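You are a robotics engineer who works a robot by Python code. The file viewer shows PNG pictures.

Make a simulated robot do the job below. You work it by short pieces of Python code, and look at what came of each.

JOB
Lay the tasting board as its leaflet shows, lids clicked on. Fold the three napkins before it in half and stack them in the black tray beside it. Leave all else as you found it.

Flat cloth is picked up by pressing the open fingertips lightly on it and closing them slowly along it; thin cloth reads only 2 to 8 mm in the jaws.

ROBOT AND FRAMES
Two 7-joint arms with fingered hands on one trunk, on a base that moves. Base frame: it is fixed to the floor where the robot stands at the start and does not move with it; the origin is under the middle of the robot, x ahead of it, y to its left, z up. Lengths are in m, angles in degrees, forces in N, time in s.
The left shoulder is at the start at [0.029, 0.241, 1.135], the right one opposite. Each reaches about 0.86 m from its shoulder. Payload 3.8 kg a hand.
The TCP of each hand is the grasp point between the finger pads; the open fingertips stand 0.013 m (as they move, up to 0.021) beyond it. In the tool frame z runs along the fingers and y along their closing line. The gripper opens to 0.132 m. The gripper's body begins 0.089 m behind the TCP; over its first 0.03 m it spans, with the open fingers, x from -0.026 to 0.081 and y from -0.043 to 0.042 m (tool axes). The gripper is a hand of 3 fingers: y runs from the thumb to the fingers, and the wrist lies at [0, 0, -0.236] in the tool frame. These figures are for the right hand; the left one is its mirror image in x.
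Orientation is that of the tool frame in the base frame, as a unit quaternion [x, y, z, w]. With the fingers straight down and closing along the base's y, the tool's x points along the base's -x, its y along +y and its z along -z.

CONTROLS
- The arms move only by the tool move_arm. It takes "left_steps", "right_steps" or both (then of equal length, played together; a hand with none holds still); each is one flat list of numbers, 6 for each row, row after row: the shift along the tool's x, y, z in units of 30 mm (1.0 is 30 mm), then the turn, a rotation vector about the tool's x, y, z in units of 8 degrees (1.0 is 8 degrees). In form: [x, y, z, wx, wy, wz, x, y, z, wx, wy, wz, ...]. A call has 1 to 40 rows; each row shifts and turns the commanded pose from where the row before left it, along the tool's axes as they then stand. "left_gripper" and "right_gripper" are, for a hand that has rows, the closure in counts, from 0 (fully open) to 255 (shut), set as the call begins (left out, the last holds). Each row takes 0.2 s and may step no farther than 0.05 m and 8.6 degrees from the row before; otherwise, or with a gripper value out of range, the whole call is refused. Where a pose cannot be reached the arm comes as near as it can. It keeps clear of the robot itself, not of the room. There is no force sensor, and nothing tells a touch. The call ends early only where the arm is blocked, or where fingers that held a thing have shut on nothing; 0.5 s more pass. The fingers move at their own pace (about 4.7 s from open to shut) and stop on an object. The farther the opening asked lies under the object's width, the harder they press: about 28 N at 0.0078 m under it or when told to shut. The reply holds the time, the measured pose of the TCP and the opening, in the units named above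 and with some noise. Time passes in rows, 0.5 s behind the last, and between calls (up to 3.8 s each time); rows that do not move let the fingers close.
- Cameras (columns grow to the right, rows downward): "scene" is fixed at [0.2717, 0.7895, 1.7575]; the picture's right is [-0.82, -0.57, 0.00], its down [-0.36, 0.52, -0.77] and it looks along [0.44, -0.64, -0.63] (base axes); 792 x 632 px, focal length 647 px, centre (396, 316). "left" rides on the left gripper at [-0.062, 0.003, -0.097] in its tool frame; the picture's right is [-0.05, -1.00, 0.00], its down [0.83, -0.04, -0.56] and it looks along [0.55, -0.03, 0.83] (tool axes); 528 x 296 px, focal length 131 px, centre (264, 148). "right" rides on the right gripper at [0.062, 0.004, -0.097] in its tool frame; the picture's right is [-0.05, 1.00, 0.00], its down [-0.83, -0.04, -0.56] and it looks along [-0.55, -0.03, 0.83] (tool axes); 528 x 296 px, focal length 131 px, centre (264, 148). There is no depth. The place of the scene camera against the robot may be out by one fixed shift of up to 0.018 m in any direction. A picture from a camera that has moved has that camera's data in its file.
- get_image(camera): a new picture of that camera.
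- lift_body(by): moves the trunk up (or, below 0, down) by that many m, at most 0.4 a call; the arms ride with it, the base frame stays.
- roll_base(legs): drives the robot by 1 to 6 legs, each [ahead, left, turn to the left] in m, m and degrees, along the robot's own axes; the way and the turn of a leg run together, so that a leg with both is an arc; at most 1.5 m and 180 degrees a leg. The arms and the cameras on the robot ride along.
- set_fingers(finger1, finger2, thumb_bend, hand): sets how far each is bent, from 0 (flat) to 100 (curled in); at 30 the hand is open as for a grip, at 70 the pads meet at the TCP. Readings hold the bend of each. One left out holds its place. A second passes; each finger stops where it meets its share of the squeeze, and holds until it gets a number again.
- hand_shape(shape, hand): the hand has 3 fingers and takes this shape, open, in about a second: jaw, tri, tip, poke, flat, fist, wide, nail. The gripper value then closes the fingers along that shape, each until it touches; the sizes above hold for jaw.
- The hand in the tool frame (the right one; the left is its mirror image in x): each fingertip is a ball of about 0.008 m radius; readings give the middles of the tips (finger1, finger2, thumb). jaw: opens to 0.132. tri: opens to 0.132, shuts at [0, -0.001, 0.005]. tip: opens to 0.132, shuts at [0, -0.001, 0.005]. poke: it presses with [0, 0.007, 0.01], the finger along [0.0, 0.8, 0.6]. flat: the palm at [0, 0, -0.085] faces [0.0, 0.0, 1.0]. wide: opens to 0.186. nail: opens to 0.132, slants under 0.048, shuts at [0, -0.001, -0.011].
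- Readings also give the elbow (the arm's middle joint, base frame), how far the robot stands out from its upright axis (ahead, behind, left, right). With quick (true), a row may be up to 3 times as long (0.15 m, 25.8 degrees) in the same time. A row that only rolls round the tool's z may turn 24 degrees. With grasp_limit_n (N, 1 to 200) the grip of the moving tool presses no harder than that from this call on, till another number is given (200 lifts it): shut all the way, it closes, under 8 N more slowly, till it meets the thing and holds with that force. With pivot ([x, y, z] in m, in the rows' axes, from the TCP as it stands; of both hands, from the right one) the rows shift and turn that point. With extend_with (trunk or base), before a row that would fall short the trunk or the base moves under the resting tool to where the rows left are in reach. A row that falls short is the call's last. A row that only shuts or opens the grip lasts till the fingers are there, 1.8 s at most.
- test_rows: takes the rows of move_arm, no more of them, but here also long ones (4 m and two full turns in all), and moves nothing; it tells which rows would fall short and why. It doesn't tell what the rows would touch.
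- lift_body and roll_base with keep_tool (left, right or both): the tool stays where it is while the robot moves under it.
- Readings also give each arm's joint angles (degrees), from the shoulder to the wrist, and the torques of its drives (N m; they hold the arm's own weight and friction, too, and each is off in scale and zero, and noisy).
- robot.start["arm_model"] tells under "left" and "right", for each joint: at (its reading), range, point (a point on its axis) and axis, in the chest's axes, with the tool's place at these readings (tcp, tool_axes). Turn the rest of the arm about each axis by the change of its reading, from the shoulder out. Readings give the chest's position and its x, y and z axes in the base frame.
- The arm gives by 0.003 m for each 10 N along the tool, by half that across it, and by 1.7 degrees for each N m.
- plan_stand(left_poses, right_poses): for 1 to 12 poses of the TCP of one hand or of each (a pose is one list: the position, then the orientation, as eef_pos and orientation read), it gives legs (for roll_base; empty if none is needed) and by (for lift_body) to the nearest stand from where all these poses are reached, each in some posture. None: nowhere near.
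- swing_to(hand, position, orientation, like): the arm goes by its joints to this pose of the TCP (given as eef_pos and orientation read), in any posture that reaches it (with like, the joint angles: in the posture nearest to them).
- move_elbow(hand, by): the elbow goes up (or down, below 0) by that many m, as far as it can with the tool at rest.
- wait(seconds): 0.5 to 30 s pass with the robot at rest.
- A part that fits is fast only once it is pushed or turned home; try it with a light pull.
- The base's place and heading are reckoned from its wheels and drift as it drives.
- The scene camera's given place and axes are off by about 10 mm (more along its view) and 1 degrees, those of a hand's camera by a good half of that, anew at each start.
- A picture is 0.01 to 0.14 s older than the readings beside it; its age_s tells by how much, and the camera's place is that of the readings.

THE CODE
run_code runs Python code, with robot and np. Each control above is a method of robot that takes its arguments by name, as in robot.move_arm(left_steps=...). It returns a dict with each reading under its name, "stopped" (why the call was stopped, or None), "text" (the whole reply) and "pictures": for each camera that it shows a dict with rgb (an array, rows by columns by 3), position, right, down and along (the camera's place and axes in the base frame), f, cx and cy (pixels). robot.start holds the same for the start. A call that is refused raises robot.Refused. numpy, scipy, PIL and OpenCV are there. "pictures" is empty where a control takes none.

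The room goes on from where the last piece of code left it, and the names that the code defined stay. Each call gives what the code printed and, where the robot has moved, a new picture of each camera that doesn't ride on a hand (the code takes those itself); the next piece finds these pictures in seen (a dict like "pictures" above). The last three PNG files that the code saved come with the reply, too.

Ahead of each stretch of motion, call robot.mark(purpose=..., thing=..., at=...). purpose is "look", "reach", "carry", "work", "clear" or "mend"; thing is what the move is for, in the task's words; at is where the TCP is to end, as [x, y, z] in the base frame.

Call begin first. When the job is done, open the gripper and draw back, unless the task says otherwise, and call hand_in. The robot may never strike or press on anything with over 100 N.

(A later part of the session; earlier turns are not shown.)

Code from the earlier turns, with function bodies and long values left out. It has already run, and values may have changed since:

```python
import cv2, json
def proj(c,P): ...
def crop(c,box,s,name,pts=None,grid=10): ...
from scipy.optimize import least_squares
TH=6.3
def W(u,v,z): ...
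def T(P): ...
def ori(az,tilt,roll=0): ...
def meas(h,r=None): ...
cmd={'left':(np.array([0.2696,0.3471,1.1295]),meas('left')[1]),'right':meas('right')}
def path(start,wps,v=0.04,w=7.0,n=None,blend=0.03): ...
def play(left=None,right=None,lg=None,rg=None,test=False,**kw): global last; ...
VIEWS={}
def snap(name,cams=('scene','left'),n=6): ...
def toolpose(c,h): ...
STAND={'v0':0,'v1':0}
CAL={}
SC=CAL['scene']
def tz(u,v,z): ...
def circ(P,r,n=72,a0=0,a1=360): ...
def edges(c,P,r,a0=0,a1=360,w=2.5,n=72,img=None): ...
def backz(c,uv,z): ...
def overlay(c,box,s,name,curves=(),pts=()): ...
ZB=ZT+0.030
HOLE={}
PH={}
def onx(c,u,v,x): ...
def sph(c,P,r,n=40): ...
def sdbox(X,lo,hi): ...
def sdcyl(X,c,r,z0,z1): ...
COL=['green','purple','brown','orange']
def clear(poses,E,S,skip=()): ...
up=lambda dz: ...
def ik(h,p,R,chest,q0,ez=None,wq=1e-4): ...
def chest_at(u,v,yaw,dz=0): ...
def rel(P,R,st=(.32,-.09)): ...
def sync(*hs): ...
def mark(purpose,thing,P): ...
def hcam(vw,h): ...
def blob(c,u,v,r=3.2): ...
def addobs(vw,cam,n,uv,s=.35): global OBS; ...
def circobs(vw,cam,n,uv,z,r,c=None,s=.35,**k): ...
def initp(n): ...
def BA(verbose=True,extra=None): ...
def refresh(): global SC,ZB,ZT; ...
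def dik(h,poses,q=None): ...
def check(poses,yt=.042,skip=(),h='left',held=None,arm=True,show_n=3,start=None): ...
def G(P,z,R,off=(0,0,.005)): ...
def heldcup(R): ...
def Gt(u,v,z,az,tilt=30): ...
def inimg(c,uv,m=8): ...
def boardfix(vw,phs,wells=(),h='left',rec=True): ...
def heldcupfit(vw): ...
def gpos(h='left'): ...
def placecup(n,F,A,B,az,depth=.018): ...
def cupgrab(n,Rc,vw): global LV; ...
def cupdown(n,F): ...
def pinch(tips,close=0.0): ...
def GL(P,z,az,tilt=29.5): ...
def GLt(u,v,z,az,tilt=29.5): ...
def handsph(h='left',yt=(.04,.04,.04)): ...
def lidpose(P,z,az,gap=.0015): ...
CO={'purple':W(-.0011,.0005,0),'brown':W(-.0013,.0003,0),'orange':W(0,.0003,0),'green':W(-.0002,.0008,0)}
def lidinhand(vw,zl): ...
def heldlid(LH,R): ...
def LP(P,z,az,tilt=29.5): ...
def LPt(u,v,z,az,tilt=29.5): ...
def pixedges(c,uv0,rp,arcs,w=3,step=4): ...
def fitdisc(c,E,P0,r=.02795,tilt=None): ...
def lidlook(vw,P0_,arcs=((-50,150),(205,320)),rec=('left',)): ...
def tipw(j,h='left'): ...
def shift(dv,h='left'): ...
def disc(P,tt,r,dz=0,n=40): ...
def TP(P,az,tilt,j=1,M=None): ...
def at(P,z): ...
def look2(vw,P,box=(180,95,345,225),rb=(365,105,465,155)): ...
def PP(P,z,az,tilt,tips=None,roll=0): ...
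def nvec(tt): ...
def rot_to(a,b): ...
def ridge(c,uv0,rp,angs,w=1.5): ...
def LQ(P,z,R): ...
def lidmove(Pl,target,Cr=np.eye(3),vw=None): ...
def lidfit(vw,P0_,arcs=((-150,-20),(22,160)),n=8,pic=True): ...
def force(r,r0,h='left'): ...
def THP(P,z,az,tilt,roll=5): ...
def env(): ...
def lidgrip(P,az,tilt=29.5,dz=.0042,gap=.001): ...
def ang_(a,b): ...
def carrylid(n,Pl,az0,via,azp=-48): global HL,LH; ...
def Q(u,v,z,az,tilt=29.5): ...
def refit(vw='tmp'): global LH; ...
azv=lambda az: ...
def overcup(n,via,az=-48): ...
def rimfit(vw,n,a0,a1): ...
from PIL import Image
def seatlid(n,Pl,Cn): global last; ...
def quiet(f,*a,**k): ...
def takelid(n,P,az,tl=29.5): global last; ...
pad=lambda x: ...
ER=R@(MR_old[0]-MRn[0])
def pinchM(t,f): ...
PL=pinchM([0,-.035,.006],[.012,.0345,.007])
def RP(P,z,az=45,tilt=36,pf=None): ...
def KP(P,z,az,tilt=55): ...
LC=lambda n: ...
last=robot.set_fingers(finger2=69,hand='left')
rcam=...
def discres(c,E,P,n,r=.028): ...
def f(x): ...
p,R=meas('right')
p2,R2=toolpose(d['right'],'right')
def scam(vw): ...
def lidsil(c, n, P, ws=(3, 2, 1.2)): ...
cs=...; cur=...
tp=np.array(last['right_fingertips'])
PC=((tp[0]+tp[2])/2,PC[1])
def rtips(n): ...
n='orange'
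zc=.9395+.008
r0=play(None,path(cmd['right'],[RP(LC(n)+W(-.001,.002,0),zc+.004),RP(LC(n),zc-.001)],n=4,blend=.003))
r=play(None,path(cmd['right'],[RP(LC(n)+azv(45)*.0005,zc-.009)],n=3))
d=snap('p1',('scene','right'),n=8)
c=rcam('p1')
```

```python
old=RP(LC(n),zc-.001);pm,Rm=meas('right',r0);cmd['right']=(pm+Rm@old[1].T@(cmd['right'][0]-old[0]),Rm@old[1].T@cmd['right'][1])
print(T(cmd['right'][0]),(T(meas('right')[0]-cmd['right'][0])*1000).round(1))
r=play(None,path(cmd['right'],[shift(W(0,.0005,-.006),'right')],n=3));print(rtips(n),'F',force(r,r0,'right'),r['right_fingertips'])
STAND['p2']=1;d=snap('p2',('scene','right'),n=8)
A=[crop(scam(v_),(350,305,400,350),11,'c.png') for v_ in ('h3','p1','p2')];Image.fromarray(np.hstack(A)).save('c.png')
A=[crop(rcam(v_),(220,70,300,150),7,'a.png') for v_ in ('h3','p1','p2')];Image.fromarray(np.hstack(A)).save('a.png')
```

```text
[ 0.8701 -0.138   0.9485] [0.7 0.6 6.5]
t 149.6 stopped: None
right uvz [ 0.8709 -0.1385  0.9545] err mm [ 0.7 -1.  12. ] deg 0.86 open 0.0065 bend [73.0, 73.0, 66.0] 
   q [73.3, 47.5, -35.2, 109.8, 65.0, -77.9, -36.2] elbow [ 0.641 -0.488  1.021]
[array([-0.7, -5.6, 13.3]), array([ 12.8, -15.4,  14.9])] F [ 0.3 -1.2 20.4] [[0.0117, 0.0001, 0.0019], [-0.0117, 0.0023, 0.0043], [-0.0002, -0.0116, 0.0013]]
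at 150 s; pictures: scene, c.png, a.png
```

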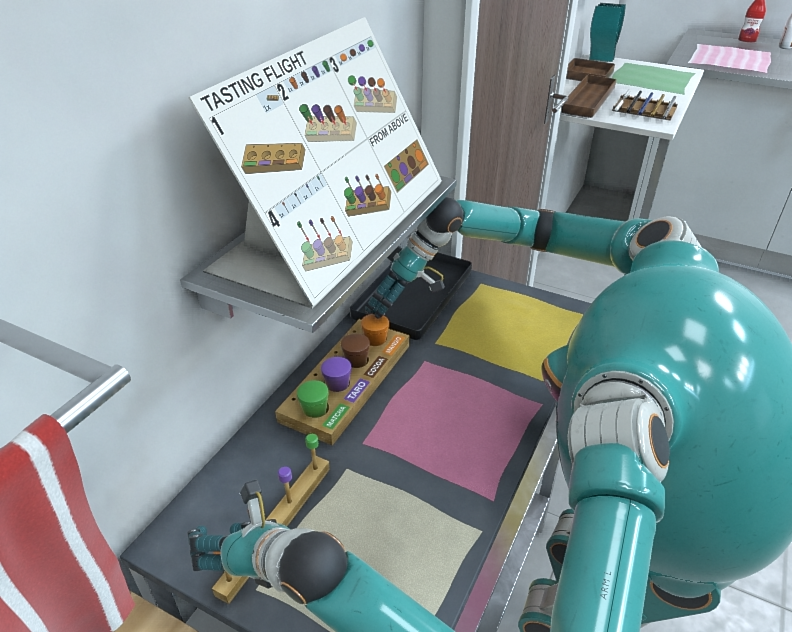

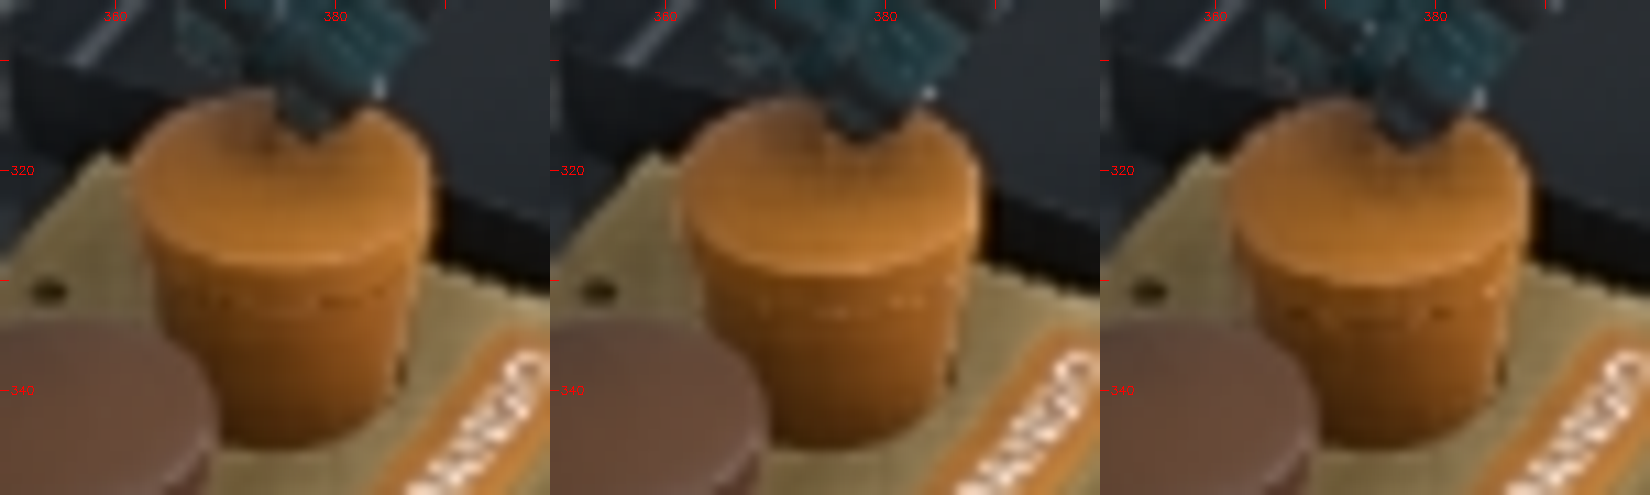

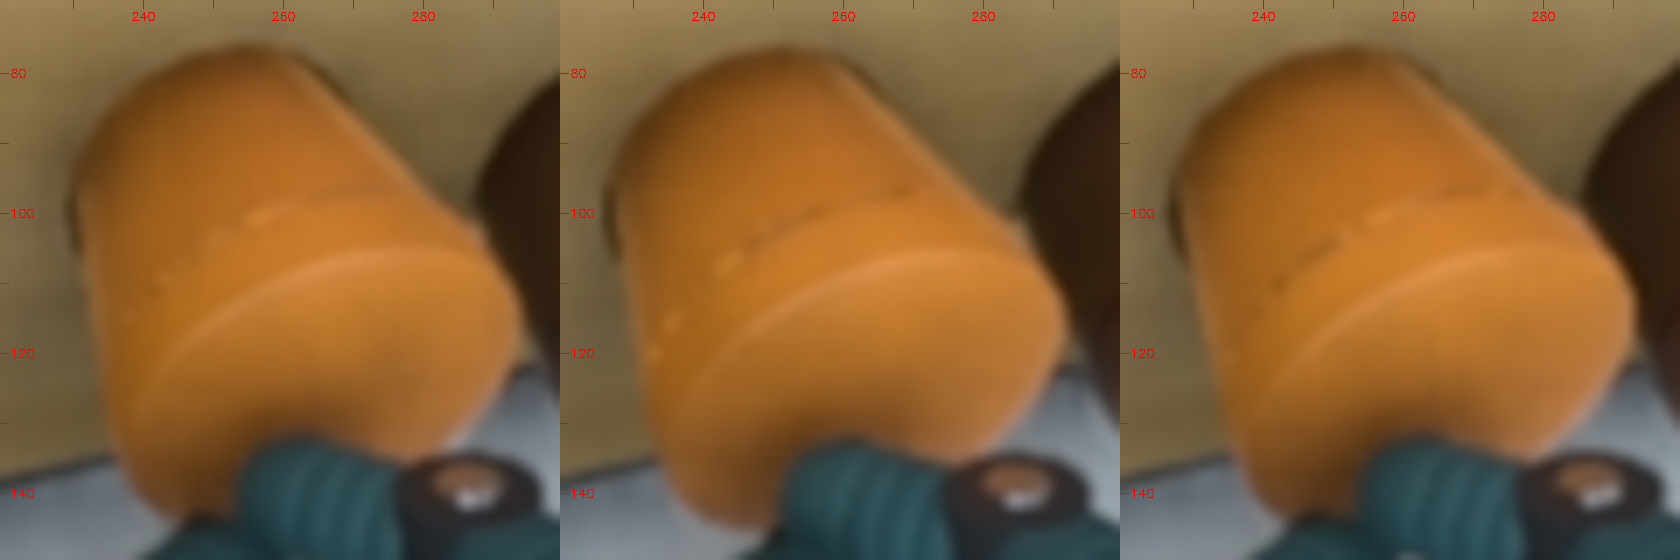

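```python
_play0=play
def play(left=None,right=None,**kw):
    r=_play0(left,right,**kw)
    if not kw.get('test') and r['stopped'] and 'measured one' in r['stopped']:
        for h,x in (('left',left),('right',right)):
            if x: cmd[h]=meas(h,r)
    return r
def show_stop_short(): pass
F1=np.array([.012,-.0005,.002]);RPR=RP(LC('orange'),.95)[1]
def RF(P,dz): return (at(P+W(-.002,.002,0),.939+.0143+dz)-RPR@F1-ER,RPR)
def press(n,via):
    mark('work',n+' lid',RF(LC(n),0)[0])
    tg=RF(LC(n),.002)
    pp=path(cmd['right'],via[:1],n=2)+path(via[0],via[1:]+[RF(LC(n)-W(0,.006,0),.008),tg],v=.035,blend=.008)
    r0=play(None,pp)
    if r0['stopped']:
        r0=play(None,path(cmd['right'],[(at(cmd['right'][0],via[0][0][2]),RPR)]+via[1:]+[RF(LC(n)-W(0,.006,0),.008),tg],v=.03,blend=.008))
        if r0['stopped']: return
    print(rtips(n),r0['right_fingertips']);snap('b_'+n,('scene','right'),n=6);STAND['b_'+n]=1
    r=play(None,path(cmd['right'],[RF(LC(n),-.0125)],n=5));print(rtips(n),'F',force(r,r0,'right'),r['right_fingertips'])
    snap('a_'+n,('scene','right'),n=6);STAND['a_'+n]=1
    x,y=np.round(proj(SC,at(LC(n),.93))).astype(int)
    Image.fromarray(np.hstack([crop(scam(v_+n),(x-30,y-28,x+40,y+28),10,'c.png') for v_ in ('b_','a_')])).save('c.png')
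    Image.fromarray(np.hstack([crop(rcam(v_+n),(190,65,310,155),6,'a.png') for v_ in ('b_','a_')])).save('a.png')
press('brown',[(at(cmd['right'][0],RF(LC('orange'),.008)[0][2]),RPR)])
```

```text
t 150.7 stopped: stopped in row 3 (right hand): the held thing left the tool; the commanded pose is now the measured one
right uvz [ 0.8718 -0.1286  0.9634] err mm [  0.8 -75.2   5.6] deg 0.24 open 0.0 bend [72.0, 72.0, 69.0] 
   q [76.2, 46.1, -36.1, 108.9, 65.2, -80.5, -34.2] elbow [ 0.652 -0.476  1.03 ]
time: 150.7
left_eef_pos: [0.7383, 0.5116, 0.9862]
left_orientation: [0.221, 0.858, 0.064, 0.459]
left_opening: 0.031
left_shape: jaw
left_bend: [60.0, 61.0, 61.0]
left_fingertips: [[-0.0118, 0.0239, 0.0054], [0.0118, 0.0223, 0.0051], [0.0001, -0.0247, 0.0042]]
left_joint angles: [-13.2, 71.2, 43.9, 110.8, -91.2, 49.8, -122.6]
left_joint torques: [1.47, 11.26, 5.02, 0.31, 0.13, -1.1, -0.05]
left_elbow: [0.2569, 0.4959, 1.051]
right_eef_pos: [0.8807, -0.0322, 0.9634]
right_orientation: [-0.139, 0.939, 0.232, 0.214]
right_opening: 0.0
right_shape: jaw
right_bend: [72.0, 72.0, 69.0]
right_fingertips: [[0.0116, 0.0036, 0.0054], [-0.0116, 0.003, 0.0054], [-0.0003, -0.0094, 0.0048]]
right_joint angles: [76.2, 46.1, -36.1, 108.9, 65.2, -80.5, -34.2]
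right_joint torques: [16.58, 4.21, 3.53, 0.55, -0.09, 1.01, -0.51]
right_elbow: [0.7001, -0.402, 1.0299]
right joints allow a turn about the tool's z of: [230.0, -140.0]
trunk travel left (down, up): [-0.426, 0.055]
robot x, y, heading: [0.3242, -0.0529, 6.1]
stands out: [0.58, 0.28, 0.63, 0.46]
chest position: [0.3476, -0.0522, 1.1293]
chest axes: [[0.9352, 0.1006, -0.3395], [-0.1069, 0.9943, 0.0001], [0.3376, 0.0362, 0.9406]]
stopped in row 3 (right hand): the held thing left the tool; the commanded pose is now the measured one
t 152.1 stopped: None
right uvz [ 0.8702 -0.0525  0.9587] err mm [-0.8  0.9  0.9] deg 0.26 open 0.0 bend [72.0, 72.0, 71.0] 
   q [81.8, 35.8, -41.9, 103.7, 58.8, -81.1, -28.5] elbow [ 0.676 -0.416  1.029]
[array([-2.5,  5.8, 16.2]), array([ 9.2, -1.9, 20.1])] [[0.012, 0.0016, 0.0042], [-0.0122, 0.0034, 0.0043], [0.0003, -0.0069, 0.0021]]
t 153.4 stopped: None
right uvz [ 0.8707 -0.0528  0.9543] err mm [-0.3  0.7 11. ] deg 0.84 open 0.0 bend [72.0, 72.0, 71.0] 
   q [80.8, 35.9, -42.0, 103.9, 58.1, -79.8, -28.8] elbow [ 0.674 -0.419  1.024]
[array([-2.4,  6.7, 12.7]), array([ 9.7, -2.1, 16.1])] F [ 0.1 -1.4 18.2] [[0.0119, 0.003, 0.0038], [-0.0116, 0.0013, 0.0051], [0.0001, -0.0067, 0.0018]]
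at 153 s; pictures: scene, c.png, a.png
```

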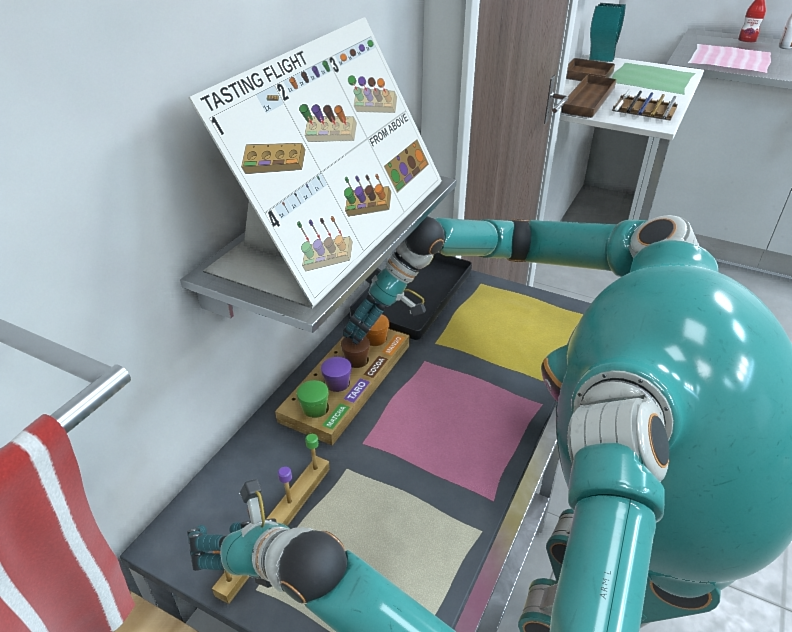

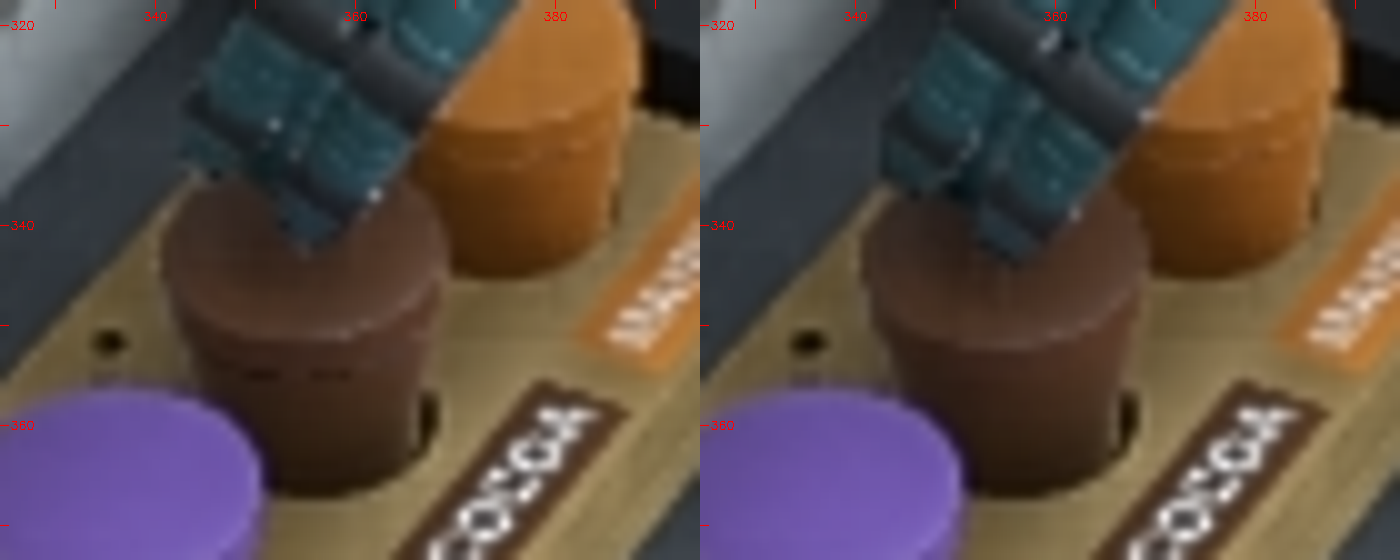

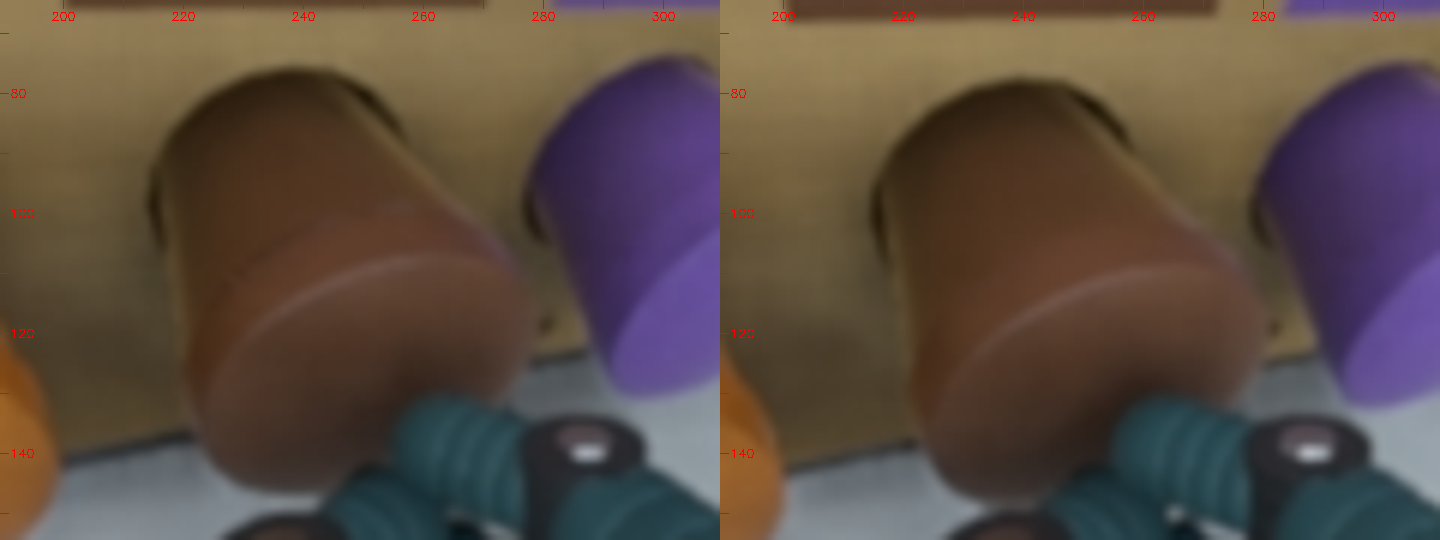

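```python
snap('z1',('scene','right'),n=16);STAND['z1']=1
Image.fromarray(np.hstack([crop(scam(v_),(352,305,396,350),12,'c.png') for v_ in ('sc_a','h3','z1')])).save('c.png')
crop(rcam('z1'),(90,70,220,190),9,'a.png');
```

```text
at 153 s; pictures: c.png, a.png
```

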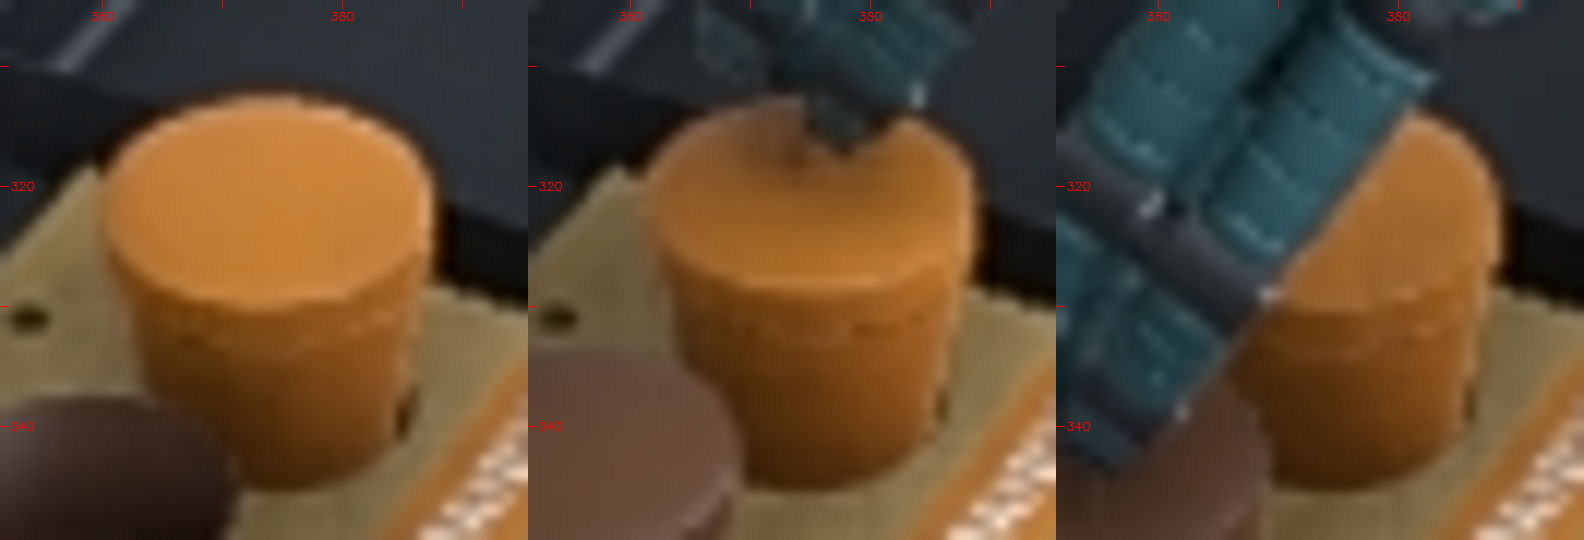

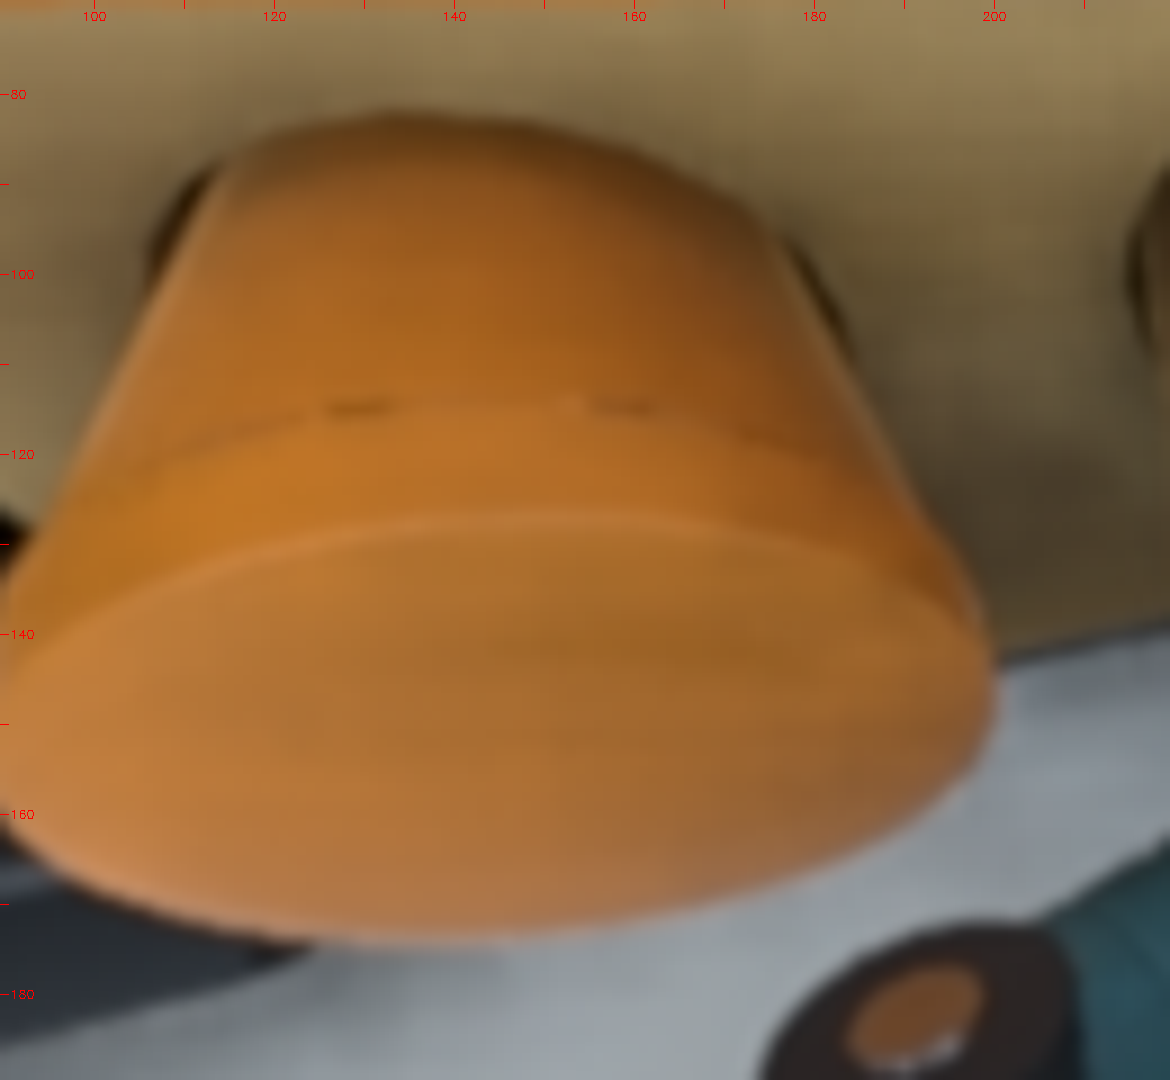

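```python
def lid3(c,P,arcs,ws=(4,2,1.2),r=.028):
    P=P.copy()
    for w_ in ws:
        E=np.vstack([edges(c,P,r,a0,a1,w_,int((a1-a0)/4)) for a0,a1 in arcs])
        s_=least_squares(lambda x:discres(c,E,P+x/1000,np.array([0,0,1.]),r),np.zeros(3),loss='cauchy',f_scale=.4);P=P+s_.x/1000
    return P,np.median(np.abs(s_.fun)),E
c=rcam('z1')
Eo=np.array([[200.5,147],[197,155],[186,162.5],[170,169],[155,172.7],[138,174.5],[120,173.5],[103,168],[92,162],[96,141],[110,133.5],[130,127.8],[150,126.2],[170,127.8],[187,133],[197,140]])
Eb=np.array([[223,133],[226,124],[234,116.5],[246,110.5],[258,108.5],[270,110],[277.5,114.5],[279.8,120],[277,127],[228,144],[236,147.5],[224,139]])
for nm,E in (('orange',Eo),('brown',Eb)):
    P=at(LC(nm),.939);s_=least_squares(lambda x:discres(c,E,P+W(*x)/1000,np.array([0,0,1.]),.0277),np.zeros(3));print(nm,s_.x.round(1),s_.fun.round(1));Pn=P+W(*s_.x)/1000
for zz in (.007,.008,.009):
    X=backz(c,np.array([[265,139.5]]),Pn[2]+zz)[0];p,R=meas('right');print(zz,'tip rel lid',(T(X-Pn)*1000).round(1),'in tool',((R.T@(X-p-ER))*1000).round(1))
print(last['right_fingertips'],proj(c,p+ER+R@np.array(last['right_fingertips'][0])))
overlay(c,(200,90,310,180),10,'a.png',[circ(Pn,.0277,48)]);
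```

```text
orange [ 4.   5.4 -0. ] [ 0.7  0.3 -1.2 -1.1  0.1  1.   1.  -0.3 -0.1 -0.5 -0.5 -0.1  0.1  0.1  0.1  0.2]
brown [ 4.8  2.9 -3.4] [ 0.1  1.5  1.3  0.4 -1.1 -1.8 -0.7  1.   0.9 -1.2 -0.1 -0.8]
0.007 tip rel lid [10.1 12.6  7. ] in tool [ 0.5  2.6 21.9]
0.008 tip rel lid [ 8.4 11.6  8. ] in tool [ 1.6  2.6 20. ]
0.009 tip rel lid [ 6.6 10.7  9. ] in tool [ 2.7  2.6 18.1]
[[0.0119, 0.003, 0.0038], [-0.0116, 0.0013, 0.0051], [0.0001, -0.0067, 0.0018]] [265.234  138.5903]
at 153 s; pictures: a.png
```

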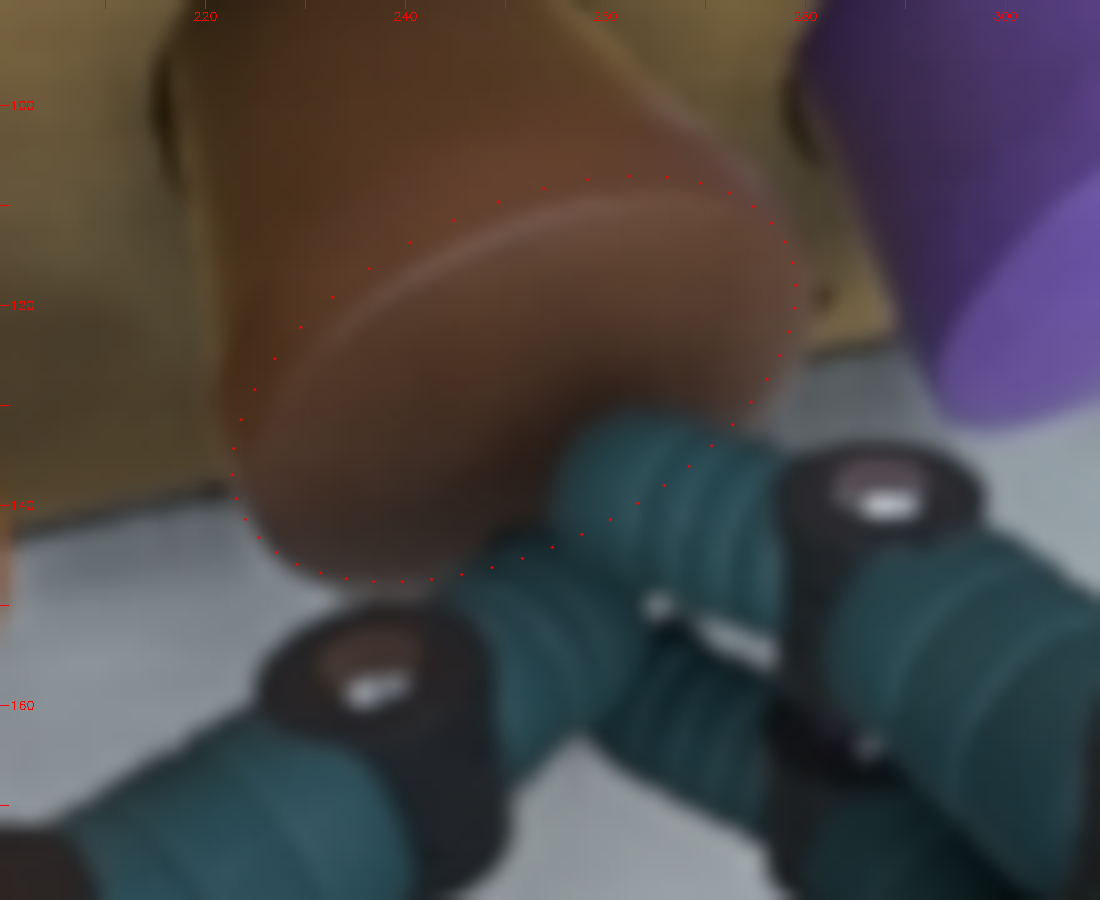

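```python
CO['orange']=W(-.0005,0,0)
def RF(P,dz): return (at(P+W(0,-.001,0),.939+.0143+dz)-RPR@F1-ER,RPR)
def press(n,via,dz=-.0125,side=1):
    mark('work',n+' lid',RF(LC(n),0)[0])
    tail=via[1:]+[RF(LC(n)-W(0,.006*side,0),.009),RF(LC(n),.003)]
    r0=play(None,path(cmd['right'],via[:1],n=2)+path(via[0],tail,v=.035,blend=.008))
    if r0['stopped']:
        r0=play(None,path(cmd['right'],[(at(cmd['right'][0],via[0][0][2]),RPR)]+tail,v=.03,blend=.008))
        if r0['stopped']: return
    print(rtips(n),r0['right_fingertips']);snap('b_'+n,('scene','right'),n=6);STAND['b_'+n]=1
    r=play(None,path(cmd['right'],[RF(LC(n),dz)],n=5));print(rtips(n),'F',force(r,r0,'right'),r['right_fingertips'])
    presspic(n);return r0
def presspic(n):
    snap('a_'+n,('scene','right'),n=8);STAND['a_'+n]=1
    x,y=np.round(proj(SC,at(LC(n),.93))).astype(int)
    Image.fromarray(np.hstack([crop(scam(v_+n),(x-30,y-28,x+40,y+28),10,'c.png') for v_ in ('b_','a_')])).save('c.png')
    Image.fromarray(np.hstack([crop(rcam(v_+n),(190,65,310,155),6,'a.png') for v_ in ('b_','a_')])).save('a.png')
r0=press('orange',[(at(cmd['right'][0],RF(LC('orange'),.009)[0][2]),RPR)],dz=-.0145,side=-1)
```

```text
t 155.0 stopped: None
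right uvz [ 0.87   -0.1311  0.9597] err mm [-1.1  0.1  0.9] deg 0.08 open 0.0 bend [72.0, 72.0, 71.0] 
   q [75.4, 46.5, -36.0, 109.4, 65.1, -80.0, -34.5] elbow [ 0.648 -0.48   1.027]
[array([-0.7,  2.1, 16.8]), array([12.2, -4.7, 21.4])] [[0.0121, 0.0016, 0.0047], [-0.0116, 0.0013, 0.0051], [-0.001, -0.0062, 0.0029]]
t 156.2 stopped: None
right uvz [ 0.8705 -0.1305  0.955 ] err mm [-0.6  0.6 13.7] deg 0.90 open 0.0 bend [72.0, 72.0, 71.0] 
   q [74.3, 46.4, -36.1, 109.4, 64.4, -78.5, -34.9] elbow [ 0.645 -0.482  1.023]
[array([-0.3,  4.1, 13.4]), array([12.8, -4.1, 16.6])] F [ 2.4  1.3 21.2] [[0.0115, 0.0033, 0.0041], [-0.0116, 0.0013, 0.0051], [-0.001, -0.0062, 0.0029]]
at 156 s; pictures: scene, c.png, a.png
```

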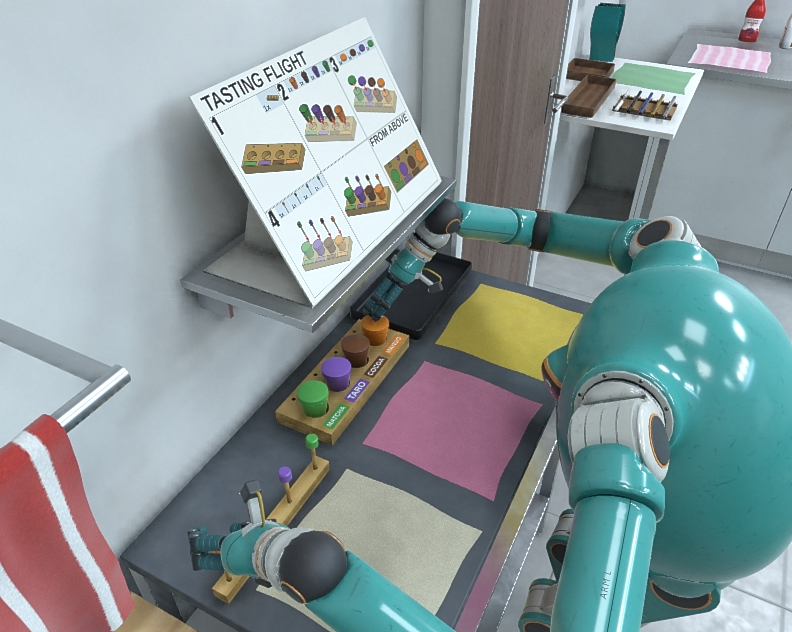

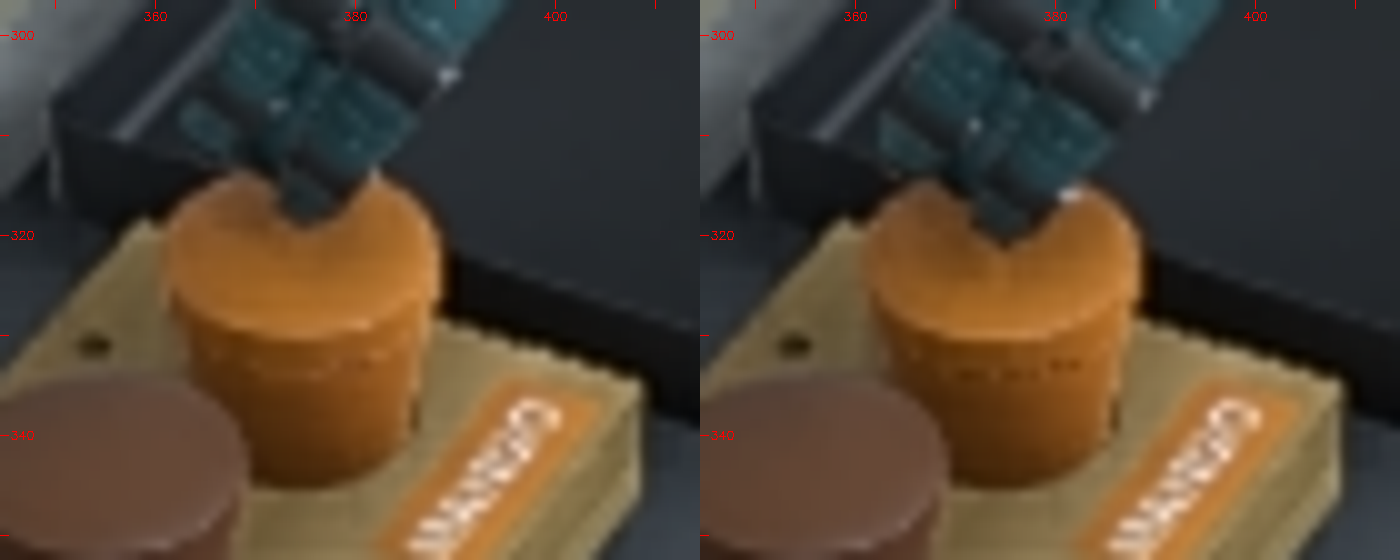

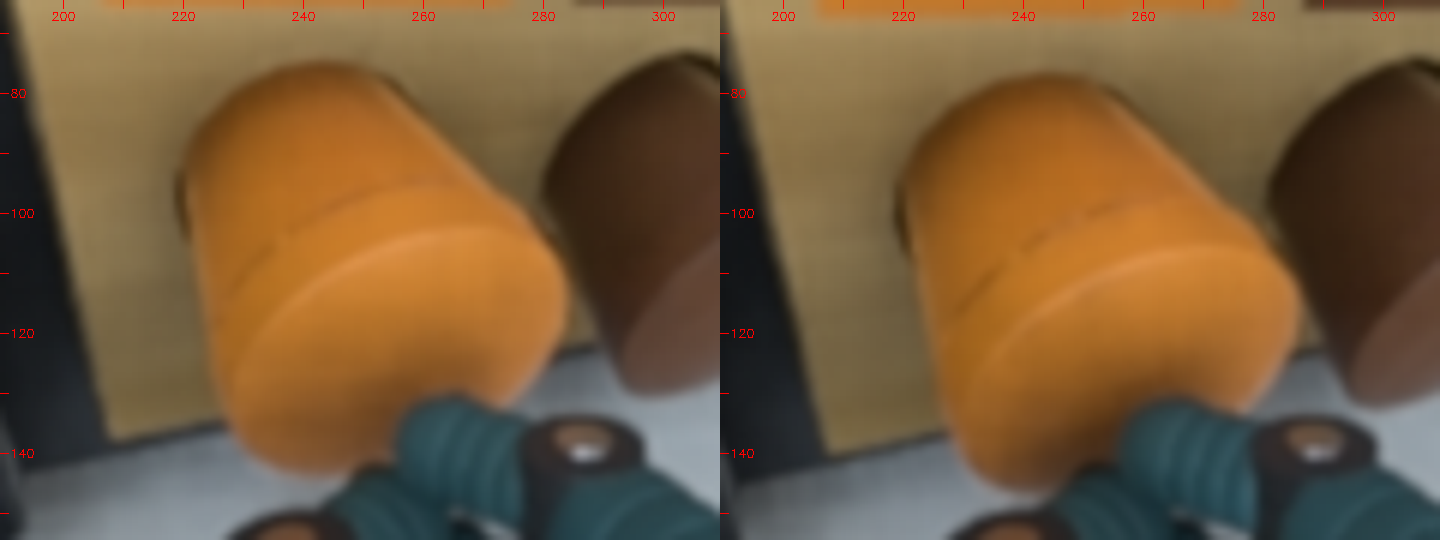

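```python
n='orange';VIEWS['b_orange']=VIEWS['a_orange']
r=play(None,path(cmd['right'],[shift(W(0,-.0005,-.006),'right')],n=3));print(rtips(n),'F',force(r,r0,'right'),r['right_fingertips']);presspic(n)
```

```text
t 157.0 stopped: None
right uvz [ 0.8708 -0.1307  0.9541] err mm [-0.3  0.9 18.8] deg 1.51 open 0.0 bend [72.0, 72.0, 71.0] 
   q [73.8, 46.5, -35.9, 109.4, 64.3, -77.8, -35.2] elbow [ 0.644 -0.483  1.021]
[array([-1.5,  3. , 12.9]), array([13.1, -4.3, 15.7])] F [ 2.3  0.5 29.7] [[0.0127, 0.0031, 0.0028], [-0.0116, 0.0013, 0.0051], [-0.001, -0.0062, 0.0029]]
at 157 s; pictures: scene, c.png, a.png
```

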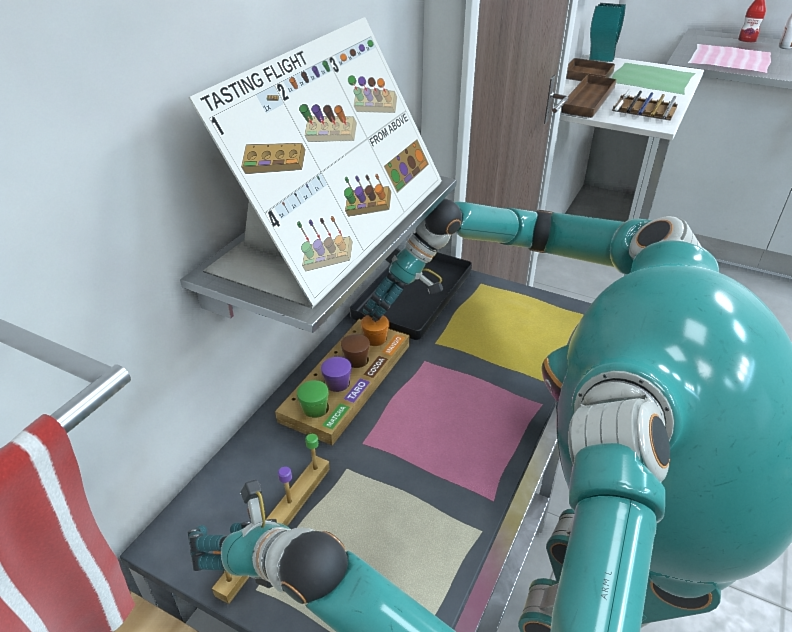

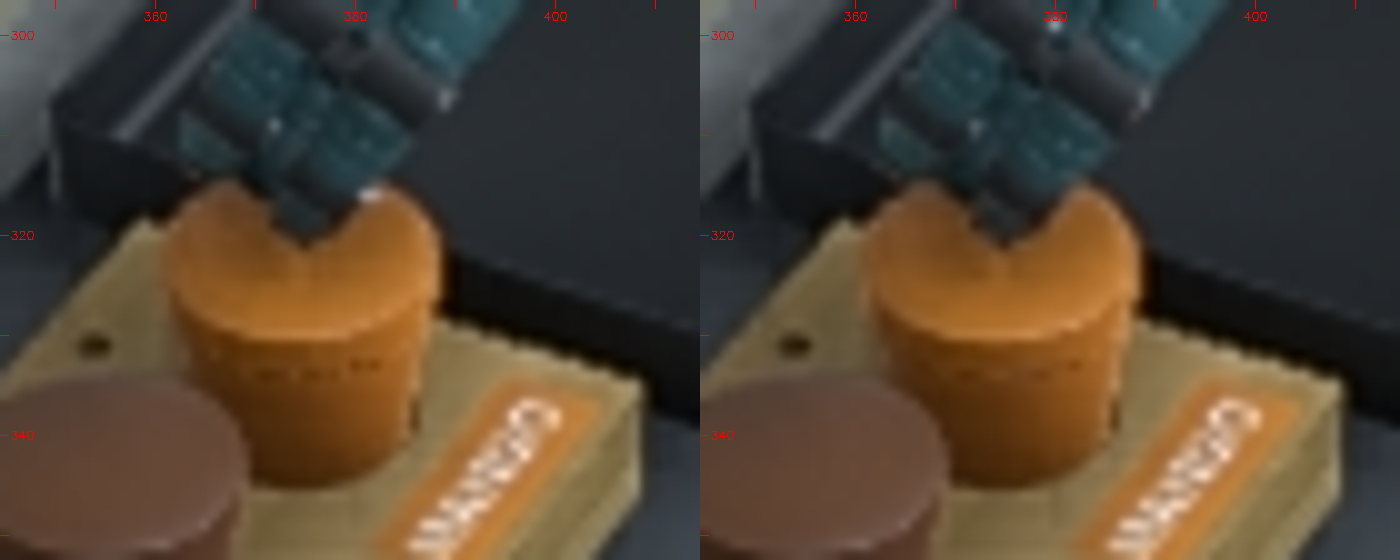

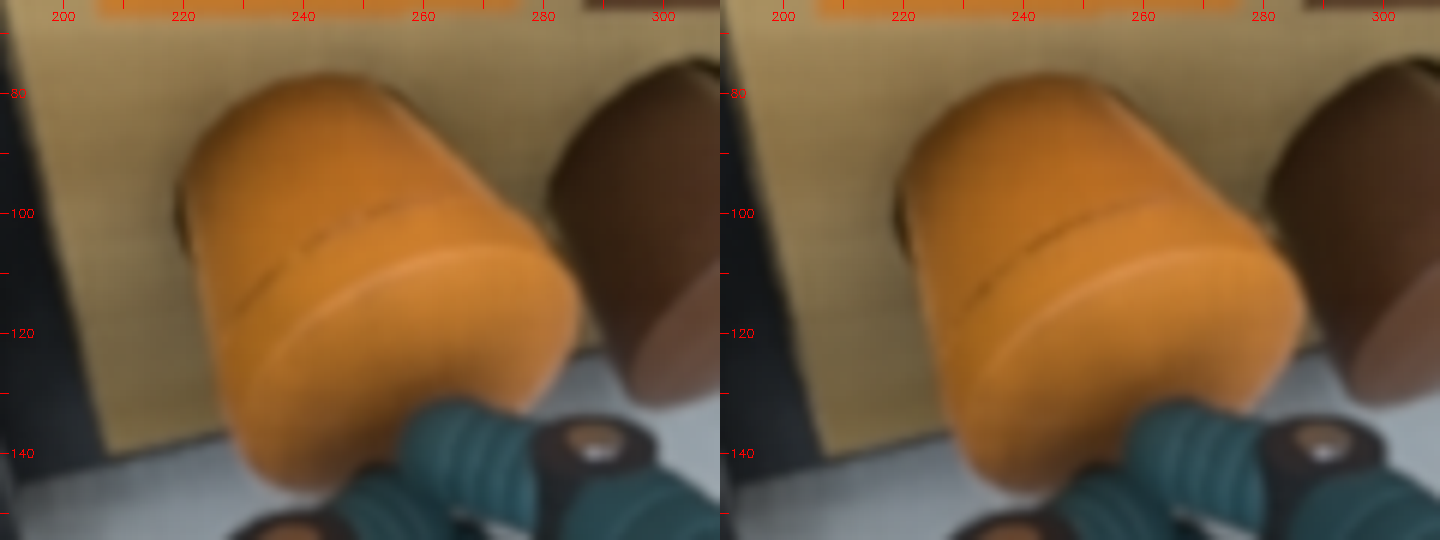

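```python
def rect(c,C,s=8,zr=(.893,.965),half=.04,img=None):
    dv=at(C-c['position'],0);dv/=np.linalg.norm(dv);lat=np.cross(dv,[0,0,1])
    ss=np.arange(-half,half,.001/s);zz=np.arange(zr[1],zr[0],-.001/s)
    X=at(C,0)+ss[None,:,None]*lat+zz[:,None,None]*np.array([0,0,1.]);uv=proj(c,X.reshape(-1,3)).reshape(len(zz),len(ss),2).astype(np.float32)
    return cv2.remap(c['rgb'],uv[...,0],uv[...,1],cv2.INTER_CUBIC),ss,zz,lat
def rectshow(items,name='a.png',s=6):
    A=[]
    for c,C,lab in items:
        a,ss,zz,lat=rect(c,C,s);a=a.copy()
        for x in (-.028,.028,0):
            i=int(np.argmin(np.abs(ss-x)));a[::6,i]=(0,255,255)
        cv2.putText(a,lab+' lat '+str(T(lat)[:2].round(2)),(3,14),0,.45,(255,0,0),1);A.append(a)
    while len(A)%3:A.append(0*A[0])
    Image.fromarray(np.vstack([np.hstack(A[i:i+3]) for i in range(0,len(A),3)])).save(name)
rectshow([(rcam('z1'),LC('orange'),'or z1'),(rcam('b_orange'),LC('orange'),'or now'),(scam('a_orange'),LC('orange'),'or scene'),(rcam('a_brown'),LC('brown'),'br after'),(rcam('b_brown'),LC('brown'),'br before'),(scam('a_orange'),LC('purple'),'pu scene')])
```

```text
at 157 s; pictures: a.png
```

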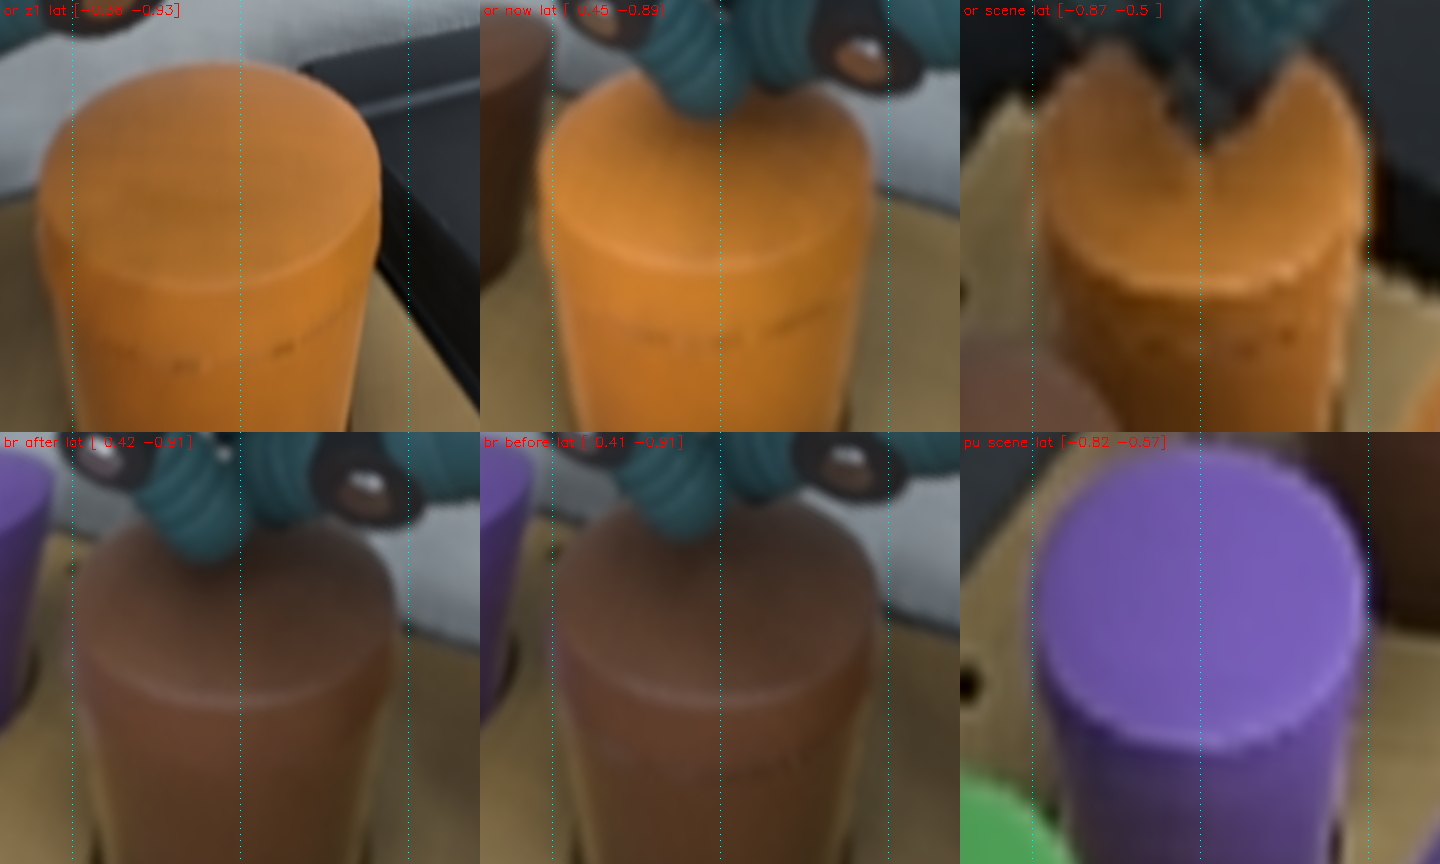

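```python
AZR,TLR=52,36
RL=ori(AZR,TLR)@PL[1];F1o=np.array([.012,.040,.007])
def RO(P,z,R=None): R=RL if R is None else R;return (at(P,z)-R@F1o-ER,R)       # open jaw, finger1 tip at P,z (model)
def RC(P,z,R=None): R=RL if R is None else R;return (at(P,z)-R@PL[0]-ER,R)     # pinch centre at P,z (model)
def rcheck(pp,yt,**k): return check([(p+ER,R) for p,R in pp],yt=yt,h='right',start=(cmd['right'][0]+ER,cmd['right'][1]),**k)
R42=ori(AZR,42)@PL[1]
w0=(at(cmd['right'][0],RF(LC('orange'),.008)[0][2]),RPR)
w=[RC(LC('brown')+W(0,-.02,0),.968,R42),RO(LC('green')+W(0,-.04,0),.968,R42),RO(LC('green')+W(0,-.004,0),.962,ori(AZR,38)@PL[1]),RO(LC('green'),.9565)]
pp=[w0]+path(w0,w,v=.026,blend=.015)
print(len(pp));rcheck(pp[1:3],(.016,)*3,show_n=5);rcheck(pp[3:],(.04,)*3,show_n=5)
check([(p+ER,R) for p,R in pp[3:]],yt=(.04,)*3,h='right',start=(pp[2][0]+ER,pp[2][1]),show_n=6)
for k in COL:
    g=RC(LC(k),.934);print(k,quiet(check,[(g[0]+ER,g[1])],yt=(.041,)*3,h='right',start=(g[0]+ER,g[1]),arm=False,show_n=5)[1].strip())
play(None,pp,test=True);
```

```text
13
  pred q [ 78.  45. -38. 109.  65. -79. -41.] elbow [ 0.655 -0.469  1.035]
  clear 2 rows [(-3, 'lidorange', 1), (6, 'cuporange', 1), (9, 'shelf', 1), (24, 'lidbrown', 1), (29, 'cupbrown', 1)]
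  pred q [ 96.  19. -50.  78.  60. -74. -61.] elbow [ 0.698 -0.3    1.071]
  clear 10 rows [(-4, 'lidorange', 1), (2, 'cuporange', 1), (10, 'lidgreen', 10), (10, 'shelf', 9), (12, 'lidbrown', 1)]
  pred q [ 96.  19. -50.  78.  60. -74. -61.] elbow [ 0.698 -0.3    1.071]
  clear 10 rows [(8, 'lidorange', 1), (10, 'lidgreen', 10), (10, 'shelf', 9), (18, 'cuporange', 1), (19, 'cupgreen', 10), (21, 'lidpurple', 8)]
green clear 1 rows [(5, 'lidgreen', 1), (7, 'cupgreen', 1), (11, 'lidpurple', 1), (19, 'cuppurple', 1), (30, 'board', 1)]
purple clear 1 rows [(5, 'lidpurple', 1), (7, 'cuppurple', 1), (8, 'lidbrown', 1), (10, 'lidgreen', 1), (16, 'cupbrown', 1)]
brown clear 1 rows [(5, 'lidbrown', 1), (7, 'cupbrown', 1), (7, 'lidpurple', 1), (10, 'lidorange', 1), (15, 'cuppurple', 1)]
orange clear 1 rows [(5, 'lidorange', 1), (7, 'cuporange', 1), (9, 'lidbrown', 1), (17, 'cupbrown', 1), (30, 'board', 1)]
13 rows: every row is in reach
right fingertips at the last pose, as now bent (base frame): [[0.875, 0.163, 0.952], [0.89, 0.177, 0.964], [0.889, 0.164, 0.957]]
at 157 s; pictures: scene
```

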